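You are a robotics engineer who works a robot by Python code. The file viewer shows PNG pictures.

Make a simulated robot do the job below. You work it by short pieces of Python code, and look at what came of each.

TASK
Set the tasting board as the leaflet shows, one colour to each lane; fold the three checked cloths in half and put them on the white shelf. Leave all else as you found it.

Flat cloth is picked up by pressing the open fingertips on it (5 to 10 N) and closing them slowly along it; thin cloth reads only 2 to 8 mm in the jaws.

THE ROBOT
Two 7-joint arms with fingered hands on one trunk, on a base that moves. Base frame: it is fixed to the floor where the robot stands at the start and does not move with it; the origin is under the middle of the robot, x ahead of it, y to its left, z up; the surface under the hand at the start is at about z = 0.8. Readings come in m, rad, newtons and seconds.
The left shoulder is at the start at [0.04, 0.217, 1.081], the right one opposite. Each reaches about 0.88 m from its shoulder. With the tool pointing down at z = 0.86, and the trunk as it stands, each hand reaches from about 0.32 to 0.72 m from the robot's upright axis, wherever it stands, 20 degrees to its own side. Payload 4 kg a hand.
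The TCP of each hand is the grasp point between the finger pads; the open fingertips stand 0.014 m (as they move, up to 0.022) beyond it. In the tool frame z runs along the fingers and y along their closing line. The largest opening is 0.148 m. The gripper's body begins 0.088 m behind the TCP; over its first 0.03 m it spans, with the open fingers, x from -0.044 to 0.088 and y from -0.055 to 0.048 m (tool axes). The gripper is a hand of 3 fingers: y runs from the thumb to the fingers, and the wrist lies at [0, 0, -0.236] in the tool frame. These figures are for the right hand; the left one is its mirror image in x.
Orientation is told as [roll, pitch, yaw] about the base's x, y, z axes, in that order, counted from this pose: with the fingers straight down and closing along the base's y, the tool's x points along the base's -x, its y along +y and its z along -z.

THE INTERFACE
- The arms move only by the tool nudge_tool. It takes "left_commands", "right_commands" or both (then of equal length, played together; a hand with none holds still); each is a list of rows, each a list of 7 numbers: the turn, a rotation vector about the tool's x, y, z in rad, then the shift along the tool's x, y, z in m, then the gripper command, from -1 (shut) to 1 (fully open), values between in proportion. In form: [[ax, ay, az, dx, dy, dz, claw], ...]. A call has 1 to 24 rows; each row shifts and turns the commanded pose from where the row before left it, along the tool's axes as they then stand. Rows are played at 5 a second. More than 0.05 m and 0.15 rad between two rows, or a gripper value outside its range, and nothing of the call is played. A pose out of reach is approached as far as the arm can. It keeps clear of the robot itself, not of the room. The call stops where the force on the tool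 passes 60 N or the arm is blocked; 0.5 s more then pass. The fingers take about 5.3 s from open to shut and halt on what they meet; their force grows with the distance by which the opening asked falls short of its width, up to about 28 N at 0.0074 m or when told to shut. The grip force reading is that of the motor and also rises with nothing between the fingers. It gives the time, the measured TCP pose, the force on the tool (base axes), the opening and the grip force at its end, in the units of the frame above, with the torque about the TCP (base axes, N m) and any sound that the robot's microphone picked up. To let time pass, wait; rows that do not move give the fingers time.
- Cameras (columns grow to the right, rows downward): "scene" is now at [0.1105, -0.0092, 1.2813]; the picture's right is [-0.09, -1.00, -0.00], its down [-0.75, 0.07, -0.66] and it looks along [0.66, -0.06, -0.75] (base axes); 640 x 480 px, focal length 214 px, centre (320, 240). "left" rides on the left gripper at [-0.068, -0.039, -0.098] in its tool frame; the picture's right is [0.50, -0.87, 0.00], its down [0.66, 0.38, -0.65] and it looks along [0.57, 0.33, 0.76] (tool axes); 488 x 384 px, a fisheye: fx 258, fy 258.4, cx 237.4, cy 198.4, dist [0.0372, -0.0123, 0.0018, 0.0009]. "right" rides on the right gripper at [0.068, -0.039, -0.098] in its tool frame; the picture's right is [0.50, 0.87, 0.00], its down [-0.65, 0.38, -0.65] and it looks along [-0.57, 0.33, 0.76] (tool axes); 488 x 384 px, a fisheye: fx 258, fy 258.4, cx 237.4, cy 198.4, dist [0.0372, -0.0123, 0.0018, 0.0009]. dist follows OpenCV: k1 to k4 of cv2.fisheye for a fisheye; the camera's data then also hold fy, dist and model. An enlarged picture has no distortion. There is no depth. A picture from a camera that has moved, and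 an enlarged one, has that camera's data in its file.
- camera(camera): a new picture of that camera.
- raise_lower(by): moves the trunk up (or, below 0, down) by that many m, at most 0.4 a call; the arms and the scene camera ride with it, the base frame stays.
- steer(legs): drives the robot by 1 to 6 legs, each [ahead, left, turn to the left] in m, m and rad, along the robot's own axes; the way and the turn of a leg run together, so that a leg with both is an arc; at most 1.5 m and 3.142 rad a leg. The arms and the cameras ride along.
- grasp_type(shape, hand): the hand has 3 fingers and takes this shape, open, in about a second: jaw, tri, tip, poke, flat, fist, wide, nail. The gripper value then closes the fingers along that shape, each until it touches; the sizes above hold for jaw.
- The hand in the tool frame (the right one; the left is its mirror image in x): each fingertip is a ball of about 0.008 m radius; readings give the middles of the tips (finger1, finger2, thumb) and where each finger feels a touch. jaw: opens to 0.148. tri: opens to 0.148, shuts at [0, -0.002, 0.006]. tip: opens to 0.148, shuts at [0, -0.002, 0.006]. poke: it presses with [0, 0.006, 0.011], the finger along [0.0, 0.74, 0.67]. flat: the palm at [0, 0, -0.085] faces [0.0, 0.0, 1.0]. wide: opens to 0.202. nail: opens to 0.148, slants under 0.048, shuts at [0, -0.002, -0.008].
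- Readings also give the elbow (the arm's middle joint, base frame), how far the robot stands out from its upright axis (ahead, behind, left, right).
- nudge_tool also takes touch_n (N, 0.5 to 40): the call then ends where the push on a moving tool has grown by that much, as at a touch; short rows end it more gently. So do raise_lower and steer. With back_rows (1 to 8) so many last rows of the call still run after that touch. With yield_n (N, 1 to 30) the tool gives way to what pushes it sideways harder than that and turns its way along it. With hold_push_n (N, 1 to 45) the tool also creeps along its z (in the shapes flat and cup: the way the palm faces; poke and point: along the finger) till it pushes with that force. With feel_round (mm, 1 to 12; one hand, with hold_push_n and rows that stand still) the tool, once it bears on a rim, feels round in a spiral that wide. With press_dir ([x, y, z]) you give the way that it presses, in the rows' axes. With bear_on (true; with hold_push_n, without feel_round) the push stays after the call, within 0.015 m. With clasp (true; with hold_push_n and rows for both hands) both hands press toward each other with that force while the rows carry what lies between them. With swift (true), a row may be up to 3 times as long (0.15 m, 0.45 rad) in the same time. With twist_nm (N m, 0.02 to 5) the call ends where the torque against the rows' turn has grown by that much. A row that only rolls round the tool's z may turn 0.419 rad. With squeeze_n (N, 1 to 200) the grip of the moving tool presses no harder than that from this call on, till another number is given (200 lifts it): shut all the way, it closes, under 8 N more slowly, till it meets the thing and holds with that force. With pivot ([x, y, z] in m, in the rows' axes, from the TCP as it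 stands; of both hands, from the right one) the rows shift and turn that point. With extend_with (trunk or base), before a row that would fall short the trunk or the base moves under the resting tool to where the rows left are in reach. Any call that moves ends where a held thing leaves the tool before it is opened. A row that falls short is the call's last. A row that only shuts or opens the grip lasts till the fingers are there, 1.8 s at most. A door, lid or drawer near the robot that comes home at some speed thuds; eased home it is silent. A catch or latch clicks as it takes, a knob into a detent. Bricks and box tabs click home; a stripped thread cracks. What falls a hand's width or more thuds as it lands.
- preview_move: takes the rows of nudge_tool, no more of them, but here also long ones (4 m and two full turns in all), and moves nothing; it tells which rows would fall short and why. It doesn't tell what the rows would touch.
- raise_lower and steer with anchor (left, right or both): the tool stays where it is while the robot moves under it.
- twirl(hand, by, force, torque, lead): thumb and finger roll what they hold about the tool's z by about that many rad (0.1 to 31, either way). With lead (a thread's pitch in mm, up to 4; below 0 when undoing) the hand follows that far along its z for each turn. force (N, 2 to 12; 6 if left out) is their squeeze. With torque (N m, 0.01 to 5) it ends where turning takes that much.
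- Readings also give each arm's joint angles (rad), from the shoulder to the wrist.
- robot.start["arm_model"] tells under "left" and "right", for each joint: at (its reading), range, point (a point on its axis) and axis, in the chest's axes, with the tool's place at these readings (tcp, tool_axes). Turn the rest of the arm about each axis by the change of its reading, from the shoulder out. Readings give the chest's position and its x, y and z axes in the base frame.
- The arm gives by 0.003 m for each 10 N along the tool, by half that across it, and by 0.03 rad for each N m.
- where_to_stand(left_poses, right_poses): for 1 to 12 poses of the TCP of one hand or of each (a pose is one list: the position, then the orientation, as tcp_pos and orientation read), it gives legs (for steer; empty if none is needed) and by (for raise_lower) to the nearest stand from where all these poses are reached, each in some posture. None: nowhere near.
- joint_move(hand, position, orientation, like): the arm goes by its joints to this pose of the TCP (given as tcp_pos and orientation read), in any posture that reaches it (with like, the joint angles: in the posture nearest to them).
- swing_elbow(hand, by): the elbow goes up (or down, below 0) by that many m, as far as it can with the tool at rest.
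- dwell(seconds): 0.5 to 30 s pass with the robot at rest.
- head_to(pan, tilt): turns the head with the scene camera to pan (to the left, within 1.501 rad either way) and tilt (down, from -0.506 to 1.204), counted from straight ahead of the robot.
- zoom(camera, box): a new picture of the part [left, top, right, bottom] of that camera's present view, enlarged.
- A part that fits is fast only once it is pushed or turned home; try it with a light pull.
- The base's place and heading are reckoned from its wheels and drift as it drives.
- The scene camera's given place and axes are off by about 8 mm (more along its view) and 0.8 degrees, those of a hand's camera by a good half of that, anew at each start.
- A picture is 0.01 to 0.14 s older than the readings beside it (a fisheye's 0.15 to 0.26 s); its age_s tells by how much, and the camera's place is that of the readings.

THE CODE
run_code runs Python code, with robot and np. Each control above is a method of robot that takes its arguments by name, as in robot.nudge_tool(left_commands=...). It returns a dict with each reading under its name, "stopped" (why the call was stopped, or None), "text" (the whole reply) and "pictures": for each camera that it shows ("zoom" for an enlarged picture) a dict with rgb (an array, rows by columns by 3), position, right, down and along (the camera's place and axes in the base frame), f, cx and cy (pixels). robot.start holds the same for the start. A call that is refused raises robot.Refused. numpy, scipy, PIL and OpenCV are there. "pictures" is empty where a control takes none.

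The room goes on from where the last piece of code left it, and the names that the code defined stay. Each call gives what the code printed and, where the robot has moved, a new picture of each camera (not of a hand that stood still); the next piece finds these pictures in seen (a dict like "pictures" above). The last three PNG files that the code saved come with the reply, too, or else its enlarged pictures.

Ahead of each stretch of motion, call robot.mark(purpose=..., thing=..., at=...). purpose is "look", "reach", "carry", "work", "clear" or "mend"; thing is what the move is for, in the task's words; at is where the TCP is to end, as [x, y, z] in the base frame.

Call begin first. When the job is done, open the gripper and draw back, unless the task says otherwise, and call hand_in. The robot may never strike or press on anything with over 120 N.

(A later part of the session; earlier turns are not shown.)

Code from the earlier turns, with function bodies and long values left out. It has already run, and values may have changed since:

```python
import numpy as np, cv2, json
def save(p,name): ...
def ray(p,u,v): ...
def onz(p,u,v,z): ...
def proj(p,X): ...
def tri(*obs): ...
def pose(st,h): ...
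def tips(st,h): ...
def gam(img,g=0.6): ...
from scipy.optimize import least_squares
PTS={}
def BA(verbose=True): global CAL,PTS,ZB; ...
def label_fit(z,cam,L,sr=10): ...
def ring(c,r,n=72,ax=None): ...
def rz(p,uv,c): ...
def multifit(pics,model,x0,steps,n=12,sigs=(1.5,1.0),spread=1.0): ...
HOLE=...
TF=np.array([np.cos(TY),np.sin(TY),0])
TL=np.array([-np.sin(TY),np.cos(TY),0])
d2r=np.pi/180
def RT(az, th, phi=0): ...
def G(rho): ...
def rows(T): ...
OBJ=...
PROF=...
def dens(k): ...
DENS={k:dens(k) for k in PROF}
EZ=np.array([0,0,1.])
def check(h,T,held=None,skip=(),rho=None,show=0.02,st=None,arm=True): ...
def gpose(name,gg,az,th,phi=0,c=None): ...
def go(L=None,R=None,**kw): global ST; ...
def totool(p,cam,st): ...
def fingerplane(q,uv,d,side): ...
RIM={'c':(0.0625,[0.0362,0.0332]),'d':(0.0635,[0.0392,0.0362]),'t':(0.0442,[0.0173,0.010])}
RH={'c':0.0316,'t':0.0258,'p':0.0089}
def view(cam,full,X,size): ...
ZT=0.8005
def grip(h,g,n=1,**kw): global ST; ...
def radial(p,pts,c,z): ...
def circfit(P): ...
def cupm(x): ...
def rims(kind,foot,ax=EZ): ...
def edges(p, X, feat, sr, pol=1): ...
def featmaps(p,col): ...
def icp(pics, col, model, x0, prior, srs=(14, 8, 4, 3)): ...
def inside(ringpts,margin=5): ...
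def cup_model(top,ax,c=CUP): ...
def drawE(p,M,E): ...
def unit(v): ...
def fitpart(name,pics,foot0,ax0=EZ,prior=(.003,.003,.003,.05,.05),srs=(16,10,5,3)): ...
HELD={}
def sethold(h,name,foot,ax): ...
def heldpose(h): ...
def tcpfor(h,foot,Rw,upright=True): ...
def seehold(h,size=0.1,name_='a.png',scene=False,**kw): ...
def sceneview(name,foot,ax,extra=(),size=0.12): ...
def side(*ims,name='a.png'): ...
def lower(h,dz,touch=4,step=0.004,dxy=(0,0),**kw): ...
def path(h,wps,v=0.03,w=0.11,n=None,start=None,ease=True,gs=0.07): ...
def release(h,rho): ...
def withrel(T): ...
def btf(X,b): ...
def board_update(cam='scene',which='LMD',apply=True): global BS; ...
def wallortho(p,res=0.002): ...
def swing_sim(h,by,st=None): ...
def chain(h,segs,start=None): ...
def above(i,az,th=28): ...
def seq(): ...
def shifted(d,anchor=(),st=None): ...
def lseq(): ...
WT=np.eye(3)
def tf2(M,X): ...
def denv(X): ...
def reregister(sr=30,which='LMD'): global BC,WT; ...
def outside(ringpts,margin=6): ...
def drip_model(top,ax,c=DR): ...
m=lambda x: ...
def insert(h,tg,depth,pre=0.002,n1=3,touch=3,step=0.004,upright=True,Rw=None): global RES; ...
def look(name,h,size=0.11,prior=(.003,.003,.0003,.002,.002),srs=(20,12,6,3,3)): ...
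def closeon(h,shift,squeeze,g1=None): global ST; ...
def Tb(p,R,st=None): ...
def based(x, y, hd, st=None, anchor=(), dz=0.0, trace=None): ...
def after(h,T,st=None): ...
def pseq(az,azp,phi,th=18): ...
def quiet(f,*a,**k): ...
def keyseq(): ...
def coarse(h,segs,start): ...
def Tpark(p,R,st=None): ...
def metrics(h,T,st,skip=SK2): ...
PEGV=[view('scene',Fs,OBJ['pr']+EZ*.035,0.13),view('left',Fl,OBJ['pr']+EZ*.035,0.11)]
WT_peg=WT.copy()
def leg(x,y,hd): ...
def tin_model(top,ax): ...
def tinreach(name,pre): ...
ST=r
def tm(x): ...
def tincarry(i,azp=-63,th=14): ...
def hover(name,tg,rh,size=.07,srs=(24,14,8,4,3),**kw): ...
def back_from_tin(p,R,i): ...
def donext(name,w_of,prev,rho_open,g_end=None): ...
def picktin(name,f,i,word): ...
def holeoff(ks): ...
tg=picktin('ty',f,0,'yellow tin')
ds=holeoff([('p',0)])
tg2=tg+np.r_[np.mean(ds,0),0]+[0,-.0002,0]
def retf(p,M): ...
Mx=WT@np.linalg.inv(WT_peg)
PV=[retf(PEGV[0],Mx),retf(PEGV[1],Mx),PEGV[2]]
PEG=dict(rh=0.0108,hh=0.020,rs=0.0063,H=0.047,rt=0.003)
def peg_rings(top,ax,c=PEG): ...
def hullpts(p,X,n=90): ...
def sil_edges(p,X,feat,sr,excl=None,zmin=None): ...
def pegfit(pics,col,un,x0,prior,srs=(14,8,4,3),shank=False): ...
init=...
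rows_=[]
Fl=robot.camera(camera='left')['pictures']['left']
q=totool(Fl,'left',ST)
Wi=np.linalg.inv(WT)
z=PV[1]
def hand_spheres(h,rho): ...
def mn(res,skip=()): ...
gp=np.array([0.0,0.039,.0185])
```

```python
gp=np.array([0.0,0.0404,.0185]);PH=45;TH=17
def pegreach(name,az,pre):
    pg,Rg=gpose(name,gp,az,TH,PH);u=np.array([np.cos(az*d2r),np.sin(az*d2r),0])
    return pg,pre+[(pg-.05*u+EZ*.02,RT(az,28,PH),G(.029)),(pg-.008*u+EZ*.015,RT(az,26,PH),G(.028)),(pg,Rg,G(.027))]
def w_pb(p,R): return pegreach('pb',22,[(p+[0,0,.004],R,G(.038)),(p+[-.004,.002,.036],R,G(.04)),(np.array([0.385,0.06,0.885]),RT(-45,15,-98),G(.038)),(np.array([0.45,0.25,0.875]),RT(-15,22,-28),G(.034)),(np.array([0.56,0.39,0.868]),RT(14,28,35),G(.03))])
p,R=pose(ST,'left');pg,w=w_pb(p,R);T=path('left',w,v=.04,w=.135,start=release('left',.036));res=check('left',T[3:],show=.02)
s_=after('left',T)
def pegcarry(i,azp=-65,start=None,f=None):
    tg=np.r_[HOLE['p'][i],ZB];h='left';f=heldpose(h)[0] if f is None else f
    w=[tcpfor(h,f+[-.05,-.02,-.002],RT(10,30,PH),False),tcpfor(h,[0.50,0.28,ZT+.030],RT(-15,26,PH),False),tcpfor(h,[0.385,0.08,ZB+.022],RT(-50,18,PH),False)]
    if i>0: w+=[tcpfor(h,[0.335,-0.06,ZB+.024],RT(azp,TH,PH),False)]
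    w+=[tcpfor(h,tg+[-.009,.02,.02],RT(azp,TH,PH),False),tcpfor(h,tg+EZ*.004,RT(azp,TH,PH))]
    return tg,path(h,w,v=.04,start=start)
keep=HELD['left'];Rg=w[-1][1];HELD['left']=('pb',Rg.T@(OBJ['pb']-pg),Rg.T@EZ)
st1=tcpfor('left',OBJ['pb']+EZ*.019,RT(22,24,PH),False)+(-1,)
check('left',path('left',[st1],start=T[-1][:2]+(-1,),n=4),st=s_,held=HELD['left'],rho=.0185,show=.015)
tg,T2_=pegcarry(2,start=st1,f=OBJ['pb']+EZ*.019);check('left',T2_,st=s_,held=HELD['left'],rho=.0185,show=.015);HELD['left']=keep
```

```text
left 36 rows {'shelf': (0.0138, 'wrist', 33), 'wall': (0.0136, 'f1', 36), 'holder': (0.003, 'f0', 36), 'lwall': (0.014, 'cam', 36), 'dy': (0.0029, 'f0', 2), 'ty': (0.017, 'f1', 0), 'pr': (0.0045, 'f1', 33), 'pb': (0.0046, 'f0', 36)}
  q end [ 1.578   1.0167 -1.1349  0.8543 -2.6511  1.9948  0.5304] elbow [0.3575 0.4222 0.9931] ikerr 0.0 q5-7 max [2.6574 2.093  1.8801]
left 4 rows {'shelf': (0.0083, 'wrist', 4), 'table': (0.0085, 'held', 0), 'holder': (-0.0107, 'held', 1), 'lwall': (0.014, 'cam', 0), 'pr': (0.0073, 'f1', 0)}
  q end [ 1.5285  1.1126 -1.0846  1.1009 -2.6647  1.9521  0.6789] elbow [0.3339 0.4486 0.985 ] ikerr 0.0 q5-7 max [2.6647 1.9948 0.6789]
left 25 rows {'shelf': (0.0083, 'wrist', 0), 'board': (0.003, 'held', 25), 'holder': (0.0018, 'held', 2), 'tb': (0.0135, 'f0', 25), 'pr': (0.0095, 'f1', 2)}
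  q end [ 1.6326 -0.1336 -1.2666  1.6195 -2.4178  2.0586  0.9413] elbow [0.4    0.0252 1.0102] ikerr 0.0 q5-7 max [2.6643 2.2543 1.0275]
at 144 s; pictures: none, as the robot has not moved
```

```python
def w_pb(p,R):
    pg,w=pegreach('pb',22,[(p+[0,0,.004],R,G(.038)),(p+[-.006,.002,.036],R,G(.039)),(np.array([0.372,0.05,0.885]),RT(-55,15,-112),G(.038)),(np.array([0.45,0.25,0.875]),RT(-15,22,-28),G(.034)),(np.array([0.56,0.39,0.868]),RT(14,28,35),G(.03))])
    return pg,w[:-1]
p,R=pose(ST,'left');pg,w=w_pb(p,R);res=check('left',path('left',w,v=.04,w=.135,start=release('left',.036))[3:],show=.02)
assert mn(res)[0]>0.004
robot.mark(purpose='clear',thing='yellow tin',at=w[1][0].tolist())
grip('left',G(.036));HELD.pop('left');p,R=pose(ST,'left');pg,w=w_pb(p,R)
robot.mark(purpose='reach',thing='blue peg',at=pg.tolist())
r=go(L=path('left',w,v=.04,w=.135))
def seepeg(name,foot,ax=EZ,prior=(.003,.003,.0005,.02,.02),srs=(24,14,8,4,3),shank=False,size=.05,scene=False):
    F=robot.camera(camera='left')['pictures']['left'];top=foot+ax*PEG['H'];ps=[view('left',F,top-ax*.015,size)]
    if scene: ps.append(view('scene',robot.camera(camera='scene')['pictures']['scene'],top-ax*.02,size))
    un=lambda x:(top+x[:3],unit(ax+[x[3],x[4],0]),PEG)
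    x,ims=pegfit(ps,name[1],un,np.zeros(5),prior,srs,shank);t,a,_=un(x);print(name,'top',t,'d mm',np.round(x[:3]*1000,1),'axis',a);return t-a*PEG['H'],a,ims
f,a,ims=seepeg('pb',OBJ['pb'],prior=(.003,.003,.0003,.005,.005));side(*ims,sceneview('pb',OBJ['pb'],EZ))
```

```text
left 35 rows {'shelf': (0.0137, 'wrist', 33), 'holder': (0.0145, 'f0', 35), 'ty': (0.0184, 'f1', 0), 'pr': (0.0044, 'f1', 34), 'pb': (0.0099, 'f1', 35)}
  q end [ 1.5026  1.1492 -1.0919  1.1811 -2.6391  1.9047  0.752 ] elbow [0.3245 0.4578 0.9808] ikerr 0.0 q5-7 max [2.6391 2.0742 1.8744]
t 145.5 stopped None
  left [0.3906, -0.0417, 0.8465] [0.127, -0.215, -1.639] F [0.2, 0.0, 0.4] w 0.0554 gf 0.1 elb [0.423, 0.28, 1.029] q [1.698, 0.578, -1.377, 2.201, -2.108, 1.874, -1.897]
  > left_mean force: [0.22, -0.12, -0.03]
  > right_mean force: [0.85, 1.09, -0.86]
  > left joints allow a turn about the tool's z of: [1.222, -5.411]
  > stops so far: 1
  tips [[-0.0314, 0.018, 0.0063], [0.0309, 0.0175, 0.006], [-0.0004, -0.0349, 0.0059]] torque [0.01, 0.03, -0.01]
left err mm [-0.4  0.5 -1.6] rot [-0.004  0.005  0.002]
t 154.9 stopped None
  left [0.6802, 0.4625, 0.8628] [-0.326, 0.312, 2.691] F [-0.2, 0.6, -0.3] w 0.0389 gf 0.1 elb [0.32, 0.459, 0.983] q [1.494, 1.15, -1.084, 1.185, -2.639, 1.906, 0.756]
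  > left joints allow a turn about the tool's z of: [4.014, -2.269]
  > stops so far: 1
pb top [0.6898 0.4665 0.8542] d mm [1.8 1.5 1.2] axis [0.0012 0.0025 1.    ]
at 155 s; pictures: scene, left, a.png
```

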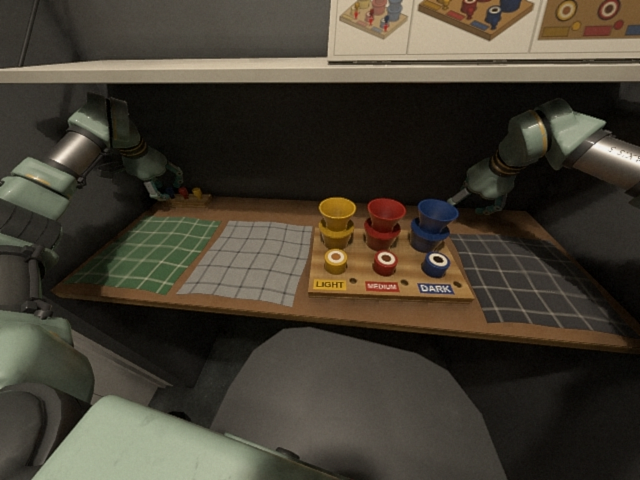

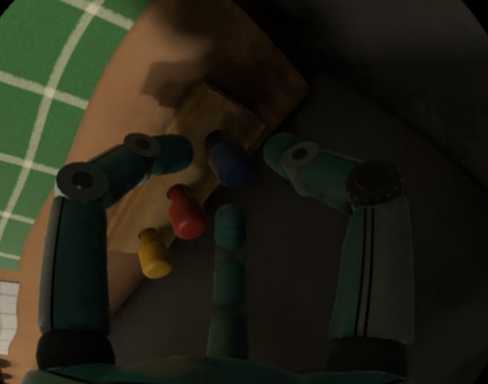

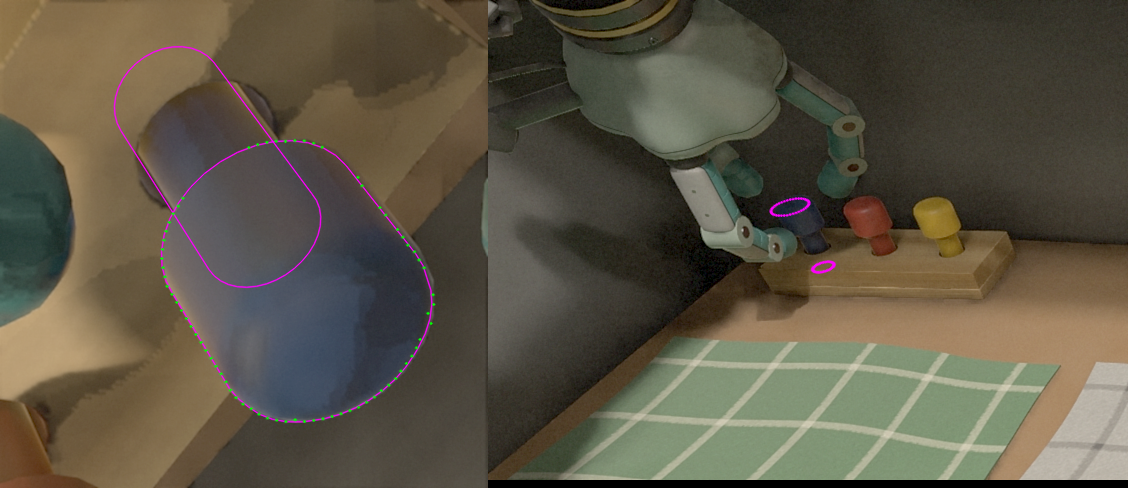

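```python
def pickpeg(name,f,az):
    OBJ[name]=np.array([f[0],f[1],0.8095]);pg,Rg=gpose(name,gp,az,TH,PH)
    T=path('left',[(pg,Rg,G(.026))],n=4);check('left',T,show=.012);go(L=T)
    f,a,im0=seepeg(name,f,prior=(.002,.002,.0005,.005,.005),srs=(14,8,4,3));p,R=pose(ST,'left');print('tcp-foot',p-f)
    d=f+[0,0,.0398]-p;r=closeon('left',d if np.linalg.norm(d)>.0012 else [0,0,0],6,G(.024))
    f,a,im1=seepeg(name,f,prior=(.002,.002,.001,.04,.04),srs=(14,8,4,3));sethold('left',name,f,a);print(HELD['left'])
    side(im0[0],im1[0],sceneview(name,f,a,size=.07))
pickpeg('pb',f,22)
```

```text
left 4 rows {'shelf': (0.0158, 'wrist', 2), 'holder': (0.0038, 'f0', 4), 'pr': (0.0071, 'f1', 0), 'pb': (0.0037, 'f0', 4)}
  q end [ 1.5912  1.0124 -1.1595  0.8419 -2.6336  1.9818  0.5343] elbow [0.3587 0.4225 0.9956] ikerr 0.0 q5-7 max [2.6419 1.9818 0.752 ]
left err mm [ 0.8 -0.8  0.8] rot [-0.    -0.005 -0.   ]
t 156.2 stopped None
  left [0.6906, 0.4656, 0.8507] [-0.215, 0.213, 2.717] F [0.0, 0.5, -0.4] w 0.0374 gf 0.1 elb [0.3509, 0.425, 1.004] q [1.635, 1.025, -1.257, 0.852, -2.548, 1.936, 0.578]
  > left joints allow a turn about the tool's z of: [3.665, -2.443]
  > stops so far: 1
pb top [0.6874 0.4661 0.8555] d mm [-2.4 -0.4  1.3] axis [-0.0286  0.0013  0.9996]
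tcp-foot [ 0.0019 -0.0004  0.0392]
t 158.0 stopped None
  left [0.6885, 0.4668, 0.8508] [-0.218, 0.215, 2.717] F [-0.2, 0.1, -0.4] w 0.0191 gf 6.0 elb [0.349, 0.428, 1.004] q [1.632, 1.035, -1.255, 0.869, -2.55, 1.937, 0.583]
  > left_touch: [[-0.0083, 0.0054, 0.0071], [0.0107, 0.0059, 0.0063], [0.0007, -0.011, 0.0034]]
  > left joints allow a turn about the tool's z of: [3.665, -2.443]
  > stops so far: 1
  tips [[-0.0144, 0.0073, 0.0042], [0.0153, 0.0086, 0.0055], [0.0003, -0.0159, 0.0052]]
pb top [0.6866 0.4685 0.8577] d mm [-2.1  2.5  2.2] axis [-0.0581  0.0791  0.9952]
('pb', array([-0.0066,  0.0092,  0.0352]), array([ 0.1288, -0.2612, -0.9566]))
at 158 s; pictures: scene, left, a.png
```

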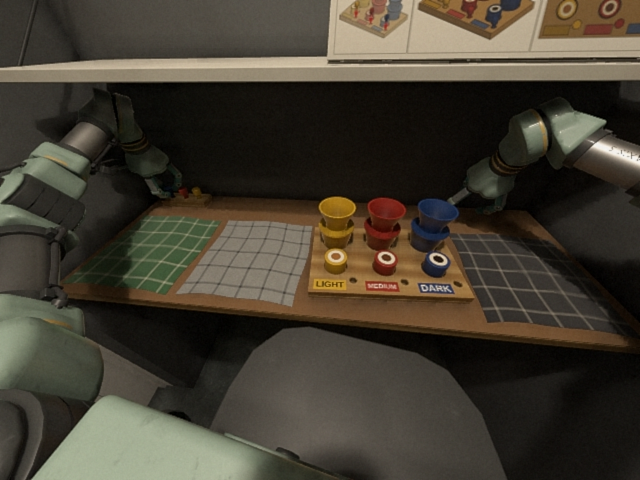

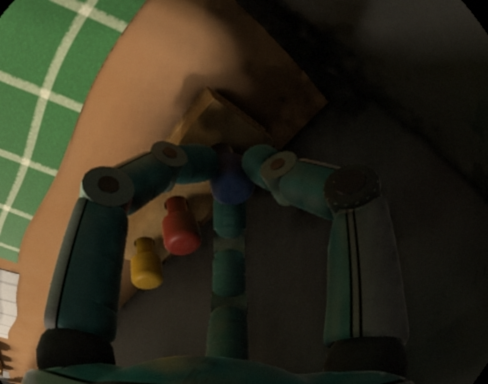

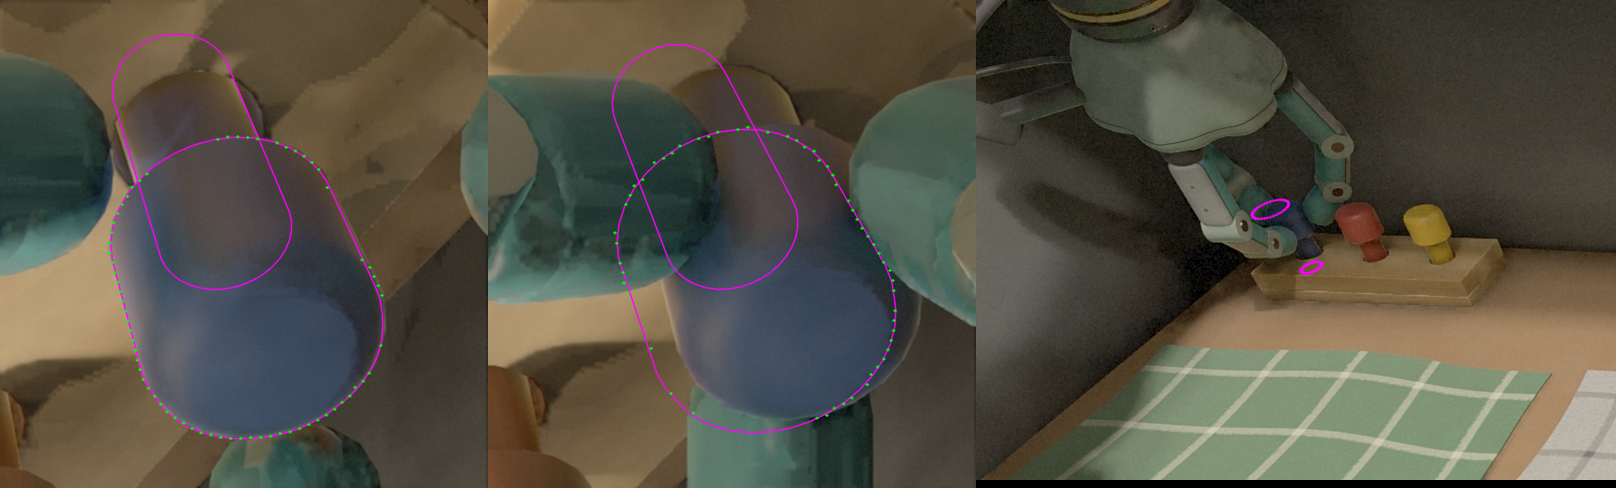

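```python
def touchpts(h):
    p,R=pose(ST,h);return p+np.array(ST[h+'_touch'],float)@R.T
def pegfromtouch(name):
    Tp=tips(ST,'left');c1=circfit(Tp);c2=circfit(touchpts('left'));print('tips',c1[:2],'touch',c2[:2],'heights',Tp[:,2])
    f=np.r_[(c1[0]+c2[0])/2,0.8098];sethold('left',name,f,EZ);return f
f=pegfromtouch('pb')
def peglift(az,up=.019):
    f,a=heldpose('left');p,R=pose(ST,'left');T=[(p,R,-1.)]
    for u in (.15,.4,.7,.9,1):
        Rw=RT(az,TH+7*u**1.5,PH)@RT(az,TH,PH).T@R;ax=Rw@HELD['left'][2];z=f[2]+up*u
        foot=np.r_[f[:2]-ax[:2]/ax[2]*max(0.822-z,0)*.5,z];T.append(tcpfor('left',foot,Rw,False)+(-1.,))
    return T
T=peglift(22);check('left',T,held=HELD['left'],rho=.017,show=.012)
robot.mark(purpose='carry',thing='blue peg',at=[*HOLE['p'][2].tolist(),0.85])
r=go(L=T,touch_n=5)
f,a=heldpose('left');F=robot.camera(camera='left')['pictures']['left'];zv=view('left',F,f+a*.02,.06);zs=view('scene',robot.camera(camera='scene')['pictures']['scene'],f+a*.02,.06)
def pegdraw(p,f,a,extra=()):
    im=gam(p['rgb'],.55).copy()
    for X in peg_rings(f+a*PEG['H'],a,PEG): cv2.polylines(im,[(hullpts(p,X)[2]*16).astype(np.int32)],True,(255,0,255),1,cv2.LINE_AA,4)
    for X in extra:
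        for q in proj(p,X): cv2.circle(im,(int(q[0]*16),int(q[1]*16)),12,(0,255,255),-1,cv2.LINE_AA,4)
    return im
side(pegdraw(zv,f,a),pegdraw(zs,f,a),gam(zs['rgb'],.55))
```

```text
tips (array([0.6905, 0.4663]), np.float64(0.016313948683561907)) touch (array([0.6917, 0.4666]), np.float64(0.010575056530577415)) heights [0.8422 0.847  0.8493]
left 5 rows {'shelf': (0.008, 'wrist', 5), 'table': (0.0093, 'held', 0), 'holder': (-0.0114, 'held', 1), 'pr': (0.0089, 'f1', 0)}
  q end [ 1.6013  1.1306 -1.2144  1.1089 -2.5769  1.8907  0.7312] elbow [0.3299 0.4536 0.9938] ikerr 0.0 q5-7 max [2.5769 1.9403 0.7312]
left err mm [-0.3  0.2 -0.5] rot [0.001 0.005 0.001]
t 159.4 stopped None
  left [0.6836, 0.4651, 0.8687] [-0.309, 0.293, 2.695] F [0.6, 0.4, -0.7] w 0.0191 gf 6.1 elb [0.326, 0.454, 0.997] q [1.602, 1.129, -1.216, 1.108, -2.576, 1.892, 0.733]
  > left_touch: [[-0.0064, 0.0056, 0.0069], [0.0101, 0.006, 0.0056], [0.0007, -0.0105, 0.0046]]
  > left joints allow a turn about the tool's z of: [3.84, -2.443]
  > stops so far: 1
at 159 s; pictures: scene, left, a.png
```

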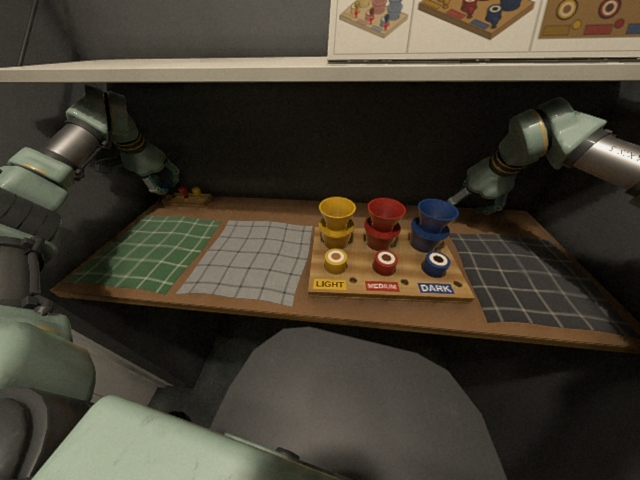

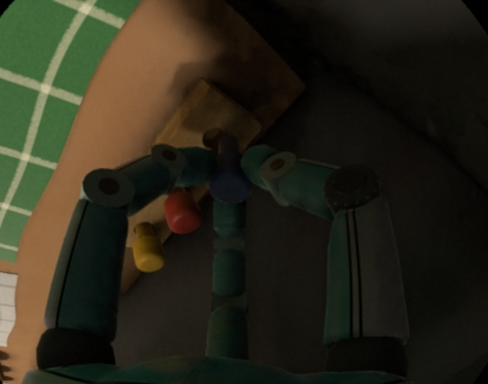

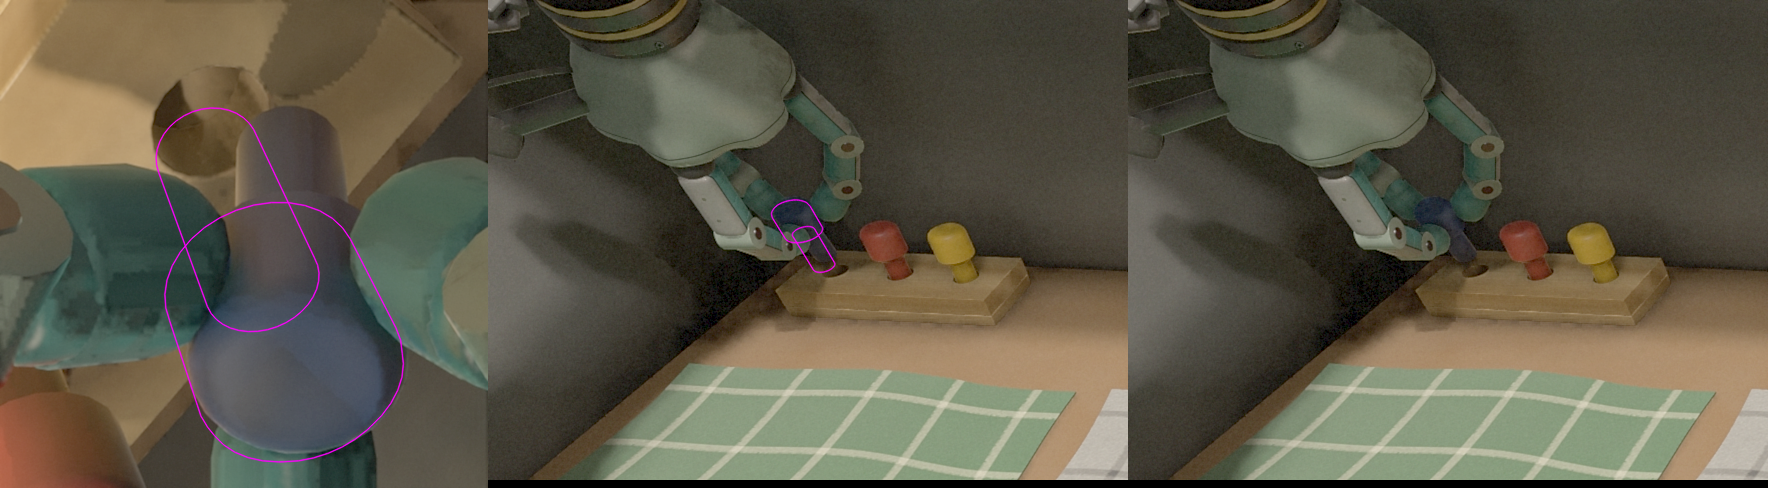

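```python
def tealmask(p):
    im=cv2.GaussianBlur(p['rgb'].astype(np.float32),(0,0),1.5);r_,g_,b_=im[...,0],im[...,1],im[...,2]
    return ((g_>r_*1.08+1)&(g_>b_*0.93)).astype(np.uint8)
def sil_edges2(p,X,fm,tm,sr,excl=None):
    Q,n,h=hullpts(p,X);ss=np.arange(-sr,sr+.01,.5);S=(Q[:,None]+ss[None,:,None]*n[:,None]).astype(np.float32)
    g=np.linalg.norm(np.gradient(cv2.remap(fm['any'],S[...,0],S[...,1],cv2.INTER_LINEAR,borderMode=cv2.BORDER_REPLICATE),axis=1),axis=2)
    j=np.argmax(g*np.exp(-.5*(ss/sr)**2),1);st=g[np.arange(len(j)),j];E=Q+ss[j][:,None]*n
    w=((j>0)&(j<len(ss)-1))*np.clip(st/max(np.percentile(st,50),1e-4),0,1);H,W=tm.shape
    for k in (-3,3,6):
        O=np.round(E+k*n).astype(int);w*=1-tm[np.clip(O[:,1],0,H-1),np.clip(O[:,0],0,W-1)]
    w*=(E[:,0]>3)&(E[:,0]<W-3)&(E[:,1]>3)&(E[:,1]<H-3)
    if excl is not None: w*=np.array([cv2.pointPolygonTest(excl.astype(np.float32),(float(a),float(b)),True)<-4 for a,b in Q])
    return E,n,w
def pegfit2(pics,col,un,x0,prior,srs,wts=None):
    x=np.array(x0,float);x0=x.copy();prior=np.array(prior,float);FM=[featmaps(p,col) for p in pics];TM=[tealmask(p) for p in pics];wts=wts or [1]*len(pics)
    for sr in srs:
        hd,sk=peg_rings(*un(x));E=[]
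        for p,fm,tm,k in zip(pics,FM,TM,wts):
            sr_=max(2,round(sr*min(1,np.ptp(proj(p,hd),axis=0).min()/200)))
            for i,(X,ex) in enumerate(((hd,None),(sk,hullpts(p,hd)[2]))):
                e,n,w=sil_edges2(p,X,fm,tm,sr_,ex);E.append((p,i,e,n,w*k))
        def f(y):
            M=peg_rings(*un(y));return np.concatenate([((n@proj(p,M[i]).T).max(1)-np.sum(n*e,1))*w for p,i,e,n,w in E]+[(y-x0)/prior])
        s=least_squares(f,x,x_scale=prior,loss='cauchy',f_scale=max(.7,sr/6));x=s.x
    ims=[]
    for p in pics:
        im=gam(p['rgb'],.55).copy()
        for X in peg_rings(*un(x)): cv2.polylines(im,[(hullpts(p,X)[2]*16).astype(np.int32)],True,(255,0,255),1,cv2.LINE_AA,4)
        for q,i,e,n,w in E:
            if q is p:
                for (u,v),ww in zip(e,w):
                    if ww>.3: cv2.circle(im,(int(u*16),int(v*16)),14,(0,255,0),-1,cv2.LINE_AA,4)
        ims.append(im)
    return x,ims
p,R=pose(ST,'left');ax=-R[:,2];top=p+R@[0.0008,0.0003,-0.002]
print(tri((zv,295,385),(zs,1432-1128,207)),tri((zv,290,145),(zs,1466-1128,258)),top,top-ax*.044)
un=lambda x:(top+x[:3],unit(ax+[x[3],x[4],0]),dict(PEG,H=x[5],hh=x[6],rt=x[7],rs=x[8],rh=x[9]))
x,ims=pegfit2([zv],'b',un,[0,0,0,0,0,.044,.018,.003,.0063,.0106],[.002]*3+[.1,.1,.001,.0005,.0005,.0002,.0001],(24,14,8,4,3));print(x)
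t,a,c=un(x);print('top',t,'foot',t-a*c['H'],'tool axis',R.T@a,'tool top',R.T@(t-p))
side(ims[0],pegdraw(zs,t-a*PEG['H'],a))
```

```text
(array([0.6864, 0.4637, 0.8705]), [0.0013, 0.0013]) (array([0.7016, 0.4713, 0.827 ]), [0.0005, 0.0005]) [0.6834 0.4642 0.8707] [0.7001 0.471  0.8305]
[-0.      0.0016  0.0013  0.0433  0.0191  0.044   0.0178  0.0029  0.0064  0.0106]
top [0.6834 0.4658 0.872 ] foot [0.6985 0.4719 0.8311] tool axis [ 0.03   -0.0321 -0.999 ] tool top [ 0.0005 -0.0015 -0.003 ]
at 159 s; pictures: a.png
```

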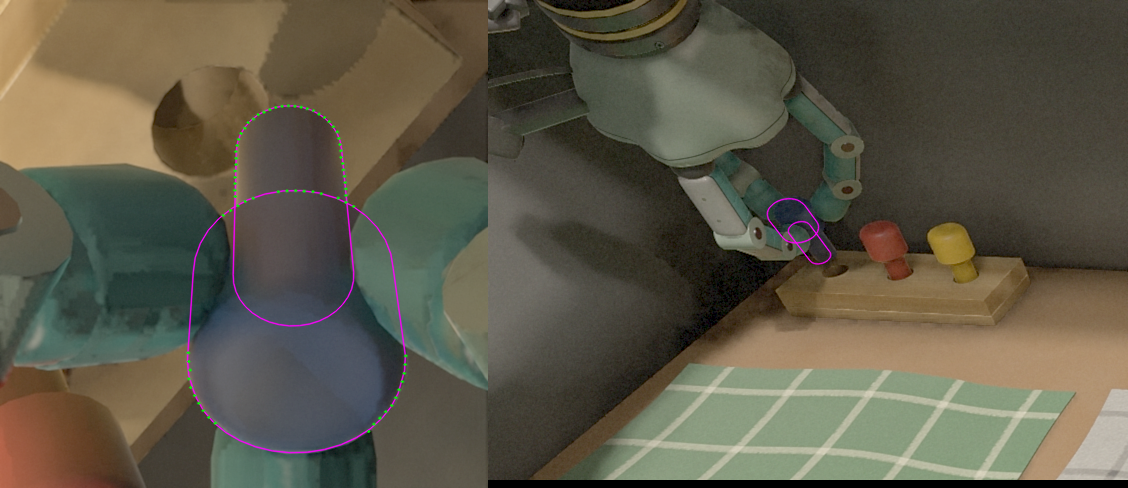

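```python
PEG.update(rs=0.0064);sethold('left','pb',t-a*PEG['H'],a)
def pegcarry(i,azp=-68,az0=22):
    tg=np.r_[HOLE['p'][i],ZB];h='left';p,R=pose(ST,h);u=np.array([np.cos(az0*d2r),np.sin(az0*d2r),0]);u=unit(u+TF)
    w=[(p-.06*u+EZ*.002,RT(az0-6,28,PH)),(np.array([0.50,0.30,0.872]),RT(-12,24,PH)),(np.array([0.38,0.09,0.886]),RT(-50,10,PH))]
    if i>0: w+=[(np.array([0.332,-0.06,0.888]),RT(azp,3,PH))]
    w+=[tcpfor(h,tg+[-.009,.02,.02],RT(azp,0,PH)),tcpfor(h,tg+EZ*.004,RT(azp,0,PH))]
    return tg,path(h,w,v=.04)
tg,T=pegcarry(2);res=check('left',T,held=HELD['left'],rho=.017,show=.025)
res=check('left',[tcpfor('left',tg-EZ*.014,T[-1][1])+(G(.026),)],show=.025,arm=False)
print(robot.preview_move(left_commands=rows(T[::2]+[T[-1]]))['text'])
```

```text
left 25 rows {'shelf': (0.0081, 'wrist', 0), 'wall': (0.0246, 'f1', 0), 'board': (0.003, 'held', 25), 'holder': (0.0048, 'held', 0), 'lwall': (0.02, 'cam', 0), 'tr': (0.0238, 'f2', 20), 'tb': (0.0151, 'f0', 25), 'pr': (0.0141, 'f1', 1)}
  q end [ 1.7628 -0.2438 -1.3929  1.2974 -2.1821  2.1214  0.6912] elbow [ 0.3733 -0.0065  1.0502] ikerr 0.0 q5-7 max [2.5792 2.2719 0.9289]
left 0 rows {'shelf': (0.0633, 'wrist', 0), 'board': (0.0099, 'f0', 0), 'db': (0.0186, 'cam', 0), 'tb': (0.0127, 'f0', 0)}
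every row is in reach
left fingertips at the last pose, as now bent (base frame): [[0.334, -0.273, 0.862], [0.322, -0.298, 0.862], [0.351, -0.294, 0.864]]
at 159 s; pictures: scene
```

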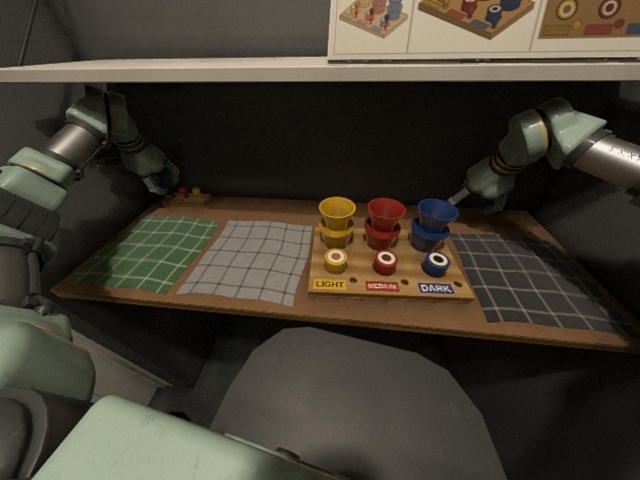

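```python
tg=np.r_[HOLE['p'][2],ZB]
T=path('left',[a[:2] for a in T[1:]],n=24,ease=False) if False else T
r=go(L=T)
def peghover(name,i):
    f,a=heldpose('left');tg=np.r_[HOLE['p'][i],ZB]
    F=robot.camera(camera='left')['pictures']['left'];zv=view('left',F,f+a*.018,.06);zs=view('scene',robot.camera(camera='scene')['pictures']['scene'],f+a*.01,.05)
    top=f+a*PEG['H'];un=lambda x:(top+x[:3],unit(a+[x[3],x[4],0]),PEG)
    x,ims=pegfit2([zv],name[1],un,np.zeros(5),[.001,.001,.001,.05,.05],(20,12,6,4,3));t,a2,_=un(x);f2=t-a2*PEG['H']
    print('in hand moved',np.round((f2-f)*1000,1),'axis',a2,'foot-hole mm',np.round((f2-tg)*1000,1));sethold('left',name,f2,a2)
    rr=[ring(tg,.0089,48),ring(tg-EZ*.0015,.0074,48)]
    for X in rr:
        for q in proj(zv,X): cv2.circle(ims[0],(int(q[0]*16),int(q[1]*16)),12,(0,255,255),-1,cv2.LINE_AA,4)
    im=pegdraw(zs,f2,a2,rr);raw=gam(zs['rgb'],.55);u,v=proj(zs,f2+a2*.008).astype(int);c=lambda im:cv2.resize(im[max(v-100,0):v+100,max(u-100,0):u+100],(488,488),interpolation=cv2.INTER_CUBIC)
    side(ims[0],c(im),c(raw));return zv,zs
zv,zs=peghover('pb',2);board_update(apply=False);board_update('left',apply=False)
```

```text
left err mm [-0.9 -0.6  0.6] rot [-0.    -0.005 -0.003]
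t 166.0 stopped None
  left [0.3364, -0.2879, 0.8686] [-0.037, 0.028, 1.166] F [0.2, 0.0, -0.3] w 0.0202 gf 4.6 elb [0.371, -0.003, 1.057] q [1.775, -0.23, -1.403, 1.326, -2.159, 2.098, 0.717]
  > left_touch: [[-0.0076, 0.0051, 0.0059], [0.0094, 0.0052, 0.0064], [0.0015, -0.0108, 0.0045]]
  > left joints allow a turn about the tool's z of: [3.84, -2.618]
  > stops so far: 1
in hand moved [ 1.6 -1.3 -2.1] axis [-0.0482  0.0529  0.9974] foot-hole mm [ 0.9 -1.9  2.6]
scene board shift mm/mrad [-1.1  0.8 -4.5] 12 pts rms 0.25
no labels
at 166 s; pictures: scene, left, a.png
```

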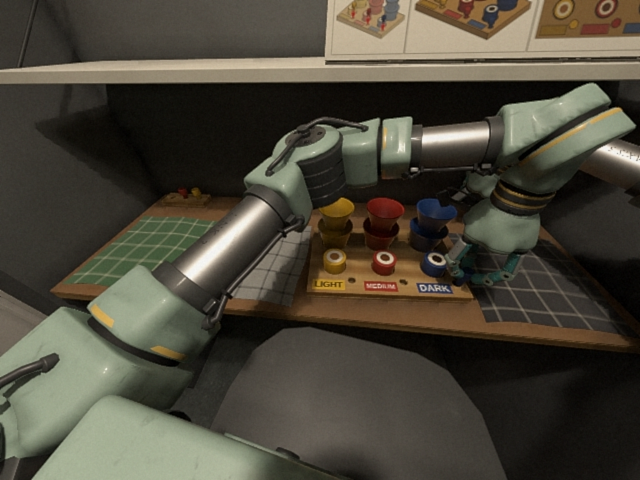

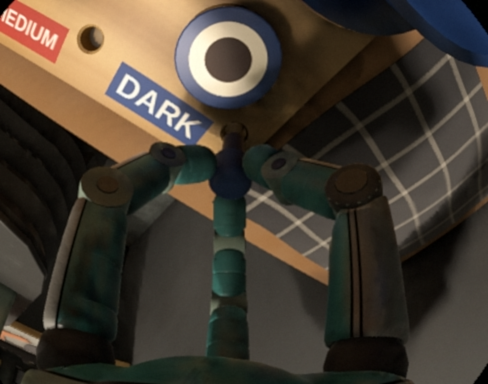

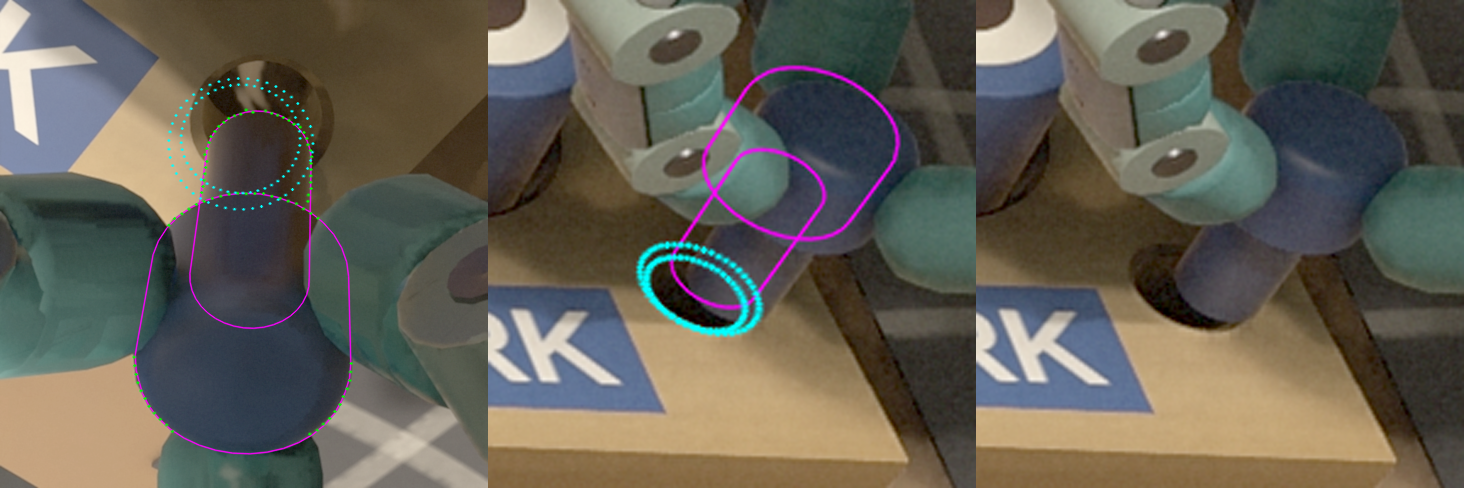

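```python
def handoffset(which,holes,d0=(0,0,0)):
    # true place of the left hand minus its told place, from board marks
    F=robot.camera(camera='left')['pictures']['left'];d=np.array(d0,float);zs_=[]
    for L in which:
        X=np.array([PTS['b'+L+s] for s in ('TL','TR','BR','BL')]);zs_.append((L,view('left',F,X.mean(0),.085)))
    hs=[(k,i,view('left',F,np.r_[HOLE[k][i],ZB],RH[k]*4.5)) for k,i in holes]
    def mv(z,d): q=dict(z);q['position']=z['position']+d;return q
    for sr in (26,10):
        O=[]
        for L,z in zs_:
            o,_=label_fit(mv(z['raw'],d),'left',L,sr);O+=[(z,PTS[k],uv) for k,uv in o.items()]
        for k,i,z in hs:
            c=np.r_[HOLE[k][i],ZB];q=mv(z,d);mh=lambda x:[ring([x[0],x[1],ZB],RH[k]),ring([x[0],x[1],ZB-.0015],RH[k]-.0015)]
            x,sc=multifit([q],mh,c[:2],[.0008,.0008],n=25 if sr>20 else 5,spread=2.5 if sr>20 else .7,sigs=(2.5,1.2))
            if sc>.33: O+=[(z,c,proj(q,[*x,ZB]))]*2
        s=least_squares(lambda y:np.concatenate([proj(mv(z,y),X)-uv for z,X,uv in O]+[y/[.005,.005,.002]]),d,x_scale=.001,loss='soft_l1',f_scale=1.5);d=s.x
        print('hand offset mm',np.round(d*1000,1),len(O),'rms',round(np.std(s.fun),2))
    return d
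def pegjoint(name,i,d,zv,zs,srs=(12,8,4,3)):
    f,a=heldpose('left');tg=np.r_[HOLE['p'][i],ZB];q=dict(zv);q['position']=zv['position']+d;top=f+a*PEG['H']+d;un=lambda x:(top+x[:3],unit(a+[x[3],x[4],0]),PEG)
    x,ims=pegfit2([q,zs],name[1],un,np.zeros(5),[.001,.001,.001,.05,.05],srs,wts=[1,1.5]);t,a2,_=un(x);f2=t-a2*PEG['H']
    print('joint: axis',a2,'foot-hole mm',np.round((f2-tg)*1000,1));sethold('left',name,f2-d,a2)
    for im,p_ in zip(ims,(q,zs)):
        for X in (ring(tg,.0089,48),ring(tg-EZ*.0015,.0074,48)):
            for w in proj(p_,X): cv2.circle(im,(int(w[0]*16),int(w[1]*16)),8,(0,255,255),-1,cv2.LINE_AA,4)
    u,v=proj(zs,f2+a2*.008).astype(int);side(ims[0],cv2.resize(ims[1][max(v-100,0):v+100,max(u-100,0):u+100],(488,488),interpolation=cv2.INTER_CUBIC));return tg-d
d=handoffset('D',[('p',1)]);tgh=pegjoint('pb',2,d,zv,zs)
```

```text
hand offset mm [-2.8  1.3  2.5] 6 rms 0.65
hand offset mm [-2.9  1.3  2.5] 6 rms 0.64
joint: axis [-0.0535  0.0494  0.9973] foot-hole mm [-2.5 -1.2  3.7]
at 166 s; pictures: a.png
```

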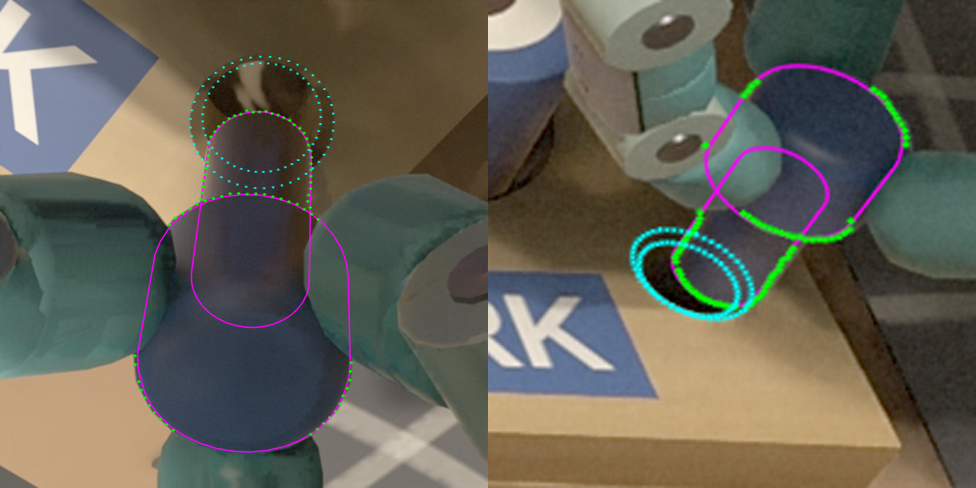

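```python
r=insert('left',tgh,0.0135,pre=0.002,n1=3,touch=4,step=.003)
f,a=heldpose('left');print('by arm',np.round((f-tgh)*1000,1),tips(ST,'left'))
zv,zs=peghover('pb',2);d=handoffset('D',[('p',1)],d);tgh=pegjoint('pb',2,d,zv,zs)
```

```text
left 9 rows {'shelf': (0.0403, 'wrist', 3)}
  q end [ 1.7543 -0.2584 -1.4413  1.2246 -2.1254  2.1152  0.6346] elbow [ 0.3709 -0.0157  1.0454] ikerr 0.0 q5-7 max [2.1561 2.1356 0.7116]
left err mm [0.3 0.2 2.4] rot [ 0.001 -0.002  0.001]
t 168.6 stopped stopped in row 9 (left hand): the force on the tool changed by as much as was asked; the commanded pose now lies on the row's line, as far along as the tool got
  left [0.3415, -0.2887, 0.8539] [0.03, 0.002, 1.168] F [-0.5, 0.3, 1.2] w 0.0202 gf 6.2 elb [0.366, -0.013, 1.051] q [1.763, -0.258, -1.445, 1.225, -2.121, 2.112, 0.637]
  > left_touch: [[-0.0081, 0.0065, 0.0058], [0.0088, 0.0052, 0.0051], [0.0011, -0.0104, 0.0056]]
  > left joints allow a turn about the tool's z of: [3.665, -2.618]
  > stops so far: 1
  > stopped in row 9 (left hand): the force on the tool changed by as much as was asked; the commanded pose now lies on the row's line, as far along as the tool got
by arm [  0.3   0.2 -11.1] [[ 0.3397 -0.2727  0.8484]
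 [ 0.3285 -0.2987  0.849 ]
 [ 0.3562 -0.2947  0.8486]]
in hand moved [-0.1  2.5  1. ] axis [ 0.0002 -0.0479  0.9989] foot-hole mm [  3.2   1.5 -12.6]
hand offset mm [-1.3 -1.3  1.3] 4 rms 0.66
hand offset mm [-1.3 -1.3  1.4] 4 rms 0.67
joint: axis [-0.0007 -0.0607  0.9982] foot-hole mm [  1.3  -0.  -12.7]
at 169 s; pictures: scene, left, a.png
```

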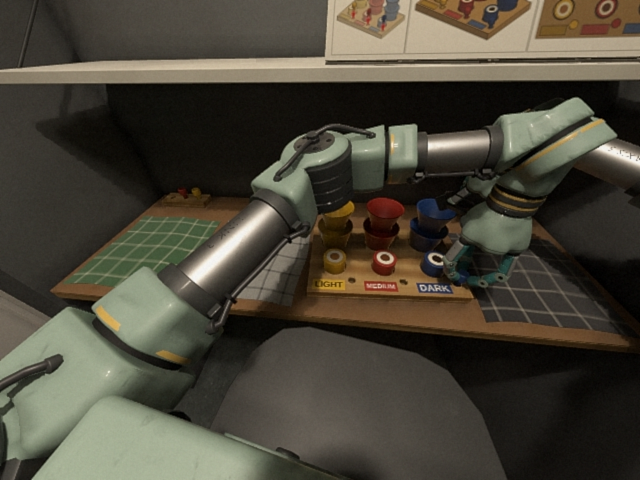

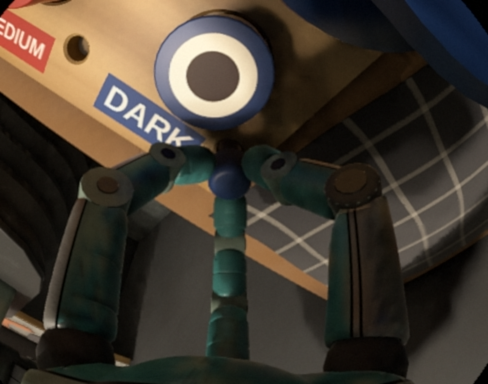

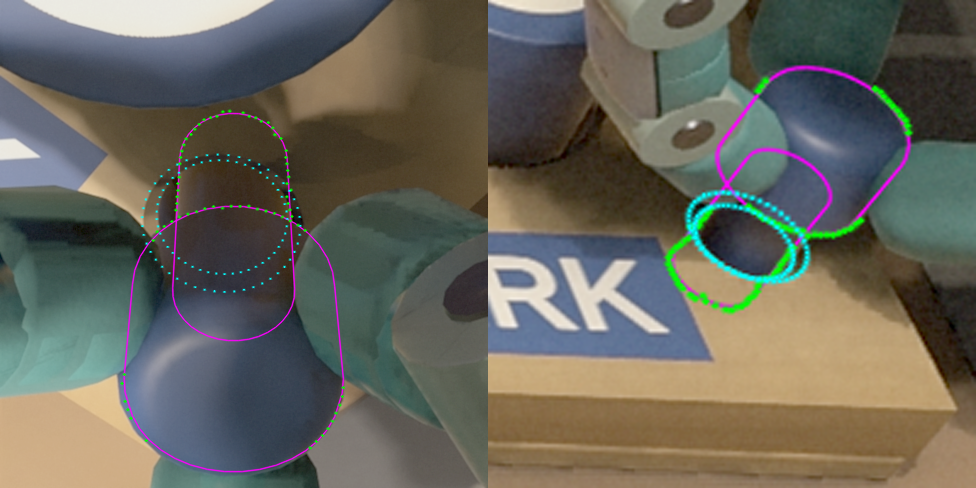

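```python
OBJ['pb']=np.r_[HOLE['p'][2],0.8093]
for k in ('pr','py'): OBJ[k]=OBJ[k]+[.001,.001,0.0005]
print([(az,mn(quiet(check,'left',[gpose('pr',gp,az,TH,PH)+(G(.027),)],arm=False),('pr','holder'))) for az in (5,12,19,26)])
def w_peg(name,az,i):
    def f(p,R):
        w=[(p+[0,0,.004],R,G(.027)),(p+[-.002,0,.026],R,G(.028))]
        if i>0: w+=[(np.array([0.332,max(p[1]+.07,-0.1),0.888]),RT(-68,3,PH))]
        w+=[(np.array([0.375,0.08,0.886]),RT(-50,10,PH)),(np.array([0.51,0.29,0.872]),RT(-8,25,PH))]
        pg,w=pegreach(name,az,w);return pg,w[:-1]
    return f
r=donext('red peg',w_peg('pr',20,2),'blue peg',.025)
def seepeg(name,foot,ax=EZ,prior=(.003,.003,.0005,.02,.02),srs=(24,14,8,4,3),size=.05):
    F=robot.camera(camera='left')['pictures']['left'];top=foot+ax*PEG['H'];ps=[view('left',F,top-ax*.015,size)]
    un=lambda x:(top+x[:3],unit(ax+[x[3],x[4],0]),PEG)
    x,ims=pegfit(ps,name[1],un,np.zeros(5),prior,srs,False);t,a,_=un(x);print(name,'top',t,'d mm',np.round(x[:3]*1000,1),'axis',a);return t-a*PEG['H'],a,ims
f,a,ims=seepeg('pr',OBJ['pr'],prior=(.003,.003,.0003,.005,.005));side(*ims,sceneview('pb',OBJ['pb'],EZ))
```

```text
[(5, (-0.0023, 'py', 'f1')), (12, (0.0017, 'py', 'f1')), (19, (0.0062, 'py', 'f1')), (26, (0.0069, 'wall', 'f1'))]
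left 23 rows {'shelf': (0.0122, 'wrist', 20), 'holder': (0.0147, 'f0', 23), 'db': (0.0186, 'f2', 1), 'tb': (0.0159, 'f2', 1), 'py': (0.004, 'f1', 22), 'pr': (0.0099, 'f1', 23), 'pb': (0.0181, 'f2', 0)}
  q end [ 1.5725  1.1416 -1.2262  1.2837 -2.5725  1.8873  0.8643] elbow [0.3261 0.4534 0.9893] ikerr 0.0 q5-7 max [2.5853 2.2269 0.9811]
t 169.8 stopped None
  left [0.3414, -0.2887, 0.8535] [0.03, 0.002, 1.168] F [-0.2, -0.1, 0.0] w 0.0335 gf 0.1 elb [0.367, -0.013, 1.051] q [1.761, -0.258, -1.445, 1.227, -2.121, 2.112, 0.641]
  > left_mean force: [-0.18, -0.01, 0.37]
  > right_mean force: [0.85, 1.16, -0.92]
  > left joints allow a turn about the tool's z of: [3.665, -2.618]
  > stops so far: 1
  tips [[-0.0207, 0.0126, 0.0058], [0.0209, 0.0122, 0.0064], [0.0, -0.0247, 0.0057]] torque [-0.03, -0.01, 0.01]
Traceback (most recent call last):
  File "code87", line 12, in <module>
    r=donext('red peg',w_peg('pr',20,2),'blue peg',.025)
  File "code71", line 14, in donext
    return go(L=path('left',w,v=.04))
  File "code19", line 14, in go
    r=robot.nudge_tool(**{h+'_commands':v[i:i+24] for h,v in rw.items()},**kw);ST=r
Refused: row 6 steps farther than a row can; nothing moved
at 170 s; pictures: scene, left
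```

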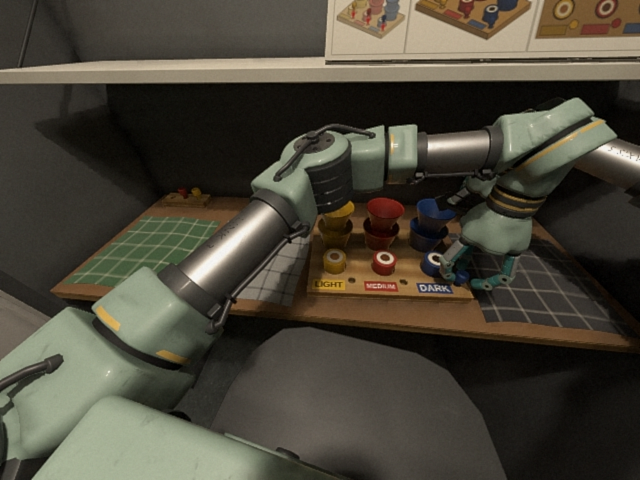

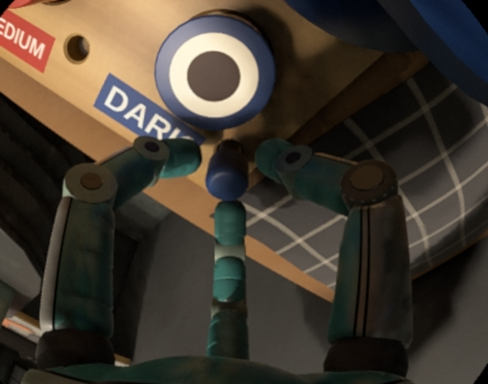

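```python
_path0=path
def path(h,wps,n=None,**k):
    T=_path0(h,wps,n=n,**k)
    while True:
        A=np.array(rows(T))
        if np.linalg.norm(A[:,3:6],axis=1).max()<0.048 and np.linalg.norm(A[:,:3],axis=1).max()<0.145 or k.get('v',0)>.05: return T
        T=_path0(h,wps,n=len(T),**k)
def seepeg(name,foot,ax=EZ,prior=(.003,.003,.0005,.02,.02),srs=(24,14,8,4,3),size=.05):
    F=robot.camera(camera='left')['pictures']['left'];top=foot+ax*PEG['H'];ps=[view('left',F,top-ax*.015,size)]
    un=lambda x:(top+x[:3],unit(ax+[x[3],x[4],0]),PEG)
    x,ims=pegfit(ps,name[1],un,np.zeros(5),prior,srs,False);t,a,_=un(x);print(name,'top',t,'d mm',np.round(x[:3]*1000,1),'axis',a);return t-a*PEG['H'],a,ims
p,R=pose(ST,'left');pg,w=w_peg('pr',22,2)(p,R);T=path('left',w,v=.042,w=.13);res=check('left',T[3:],show=.02)
assert mn(res)[0]>.003
r=go(L=T)
f,a,ims=seepeg('pr',OBJ['pr'],prior=(.003,.003,.0003,.005,.005));side(*ims,sceneview('pb',OBJ['pb'],EZ))
```

```text
left 24 rows {'shelf': (0.0125, 'wrist', 21), 'wall': (0.0195, 'f1', 24), 'holder': (0.0147, 'f0', 24), 'tb': (0.0151, 'f2', 1), 'py': (0.0045, 'f1', 23), 'pr': (0.0099, 'f1', 24), 'pb': (0.0179, 'f2', 0)}
  q end [ 1.5721  1.137  -1.2279  1.2874 -2.5927  1.9022  0.8968] elbow [0.328  0.4521 0.9897] ikerr 0.0 q5-7 max [2.6067 2.2268 1.0111]
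left err mm [-0.7  0.2 -1.7] rot [-0.002  0.    -0.004]
t 177.0 stopped None
  left [0.6784, 0.4182, 0.8632] [-0.33, 0.316, 2.684] F [0.3, 0.9, -0.6] w 0.0396 gf 0.0 elb [0.324, 0.456, 0.989] q [1.546, 1.14, -1.192, 1.306, -2.609, 1.913, 0.897]
  > left joints allow a turn about the tool's z of: [4.014, -2.269]
  > stops so far: 1
pr top [0.6875 0.4196 0.8521] d mm [ 1.  -1.4 -1.4] axis [-0.     -0.1002  0.995 ]
at 177 s; pictures: scene, left, a.png
```

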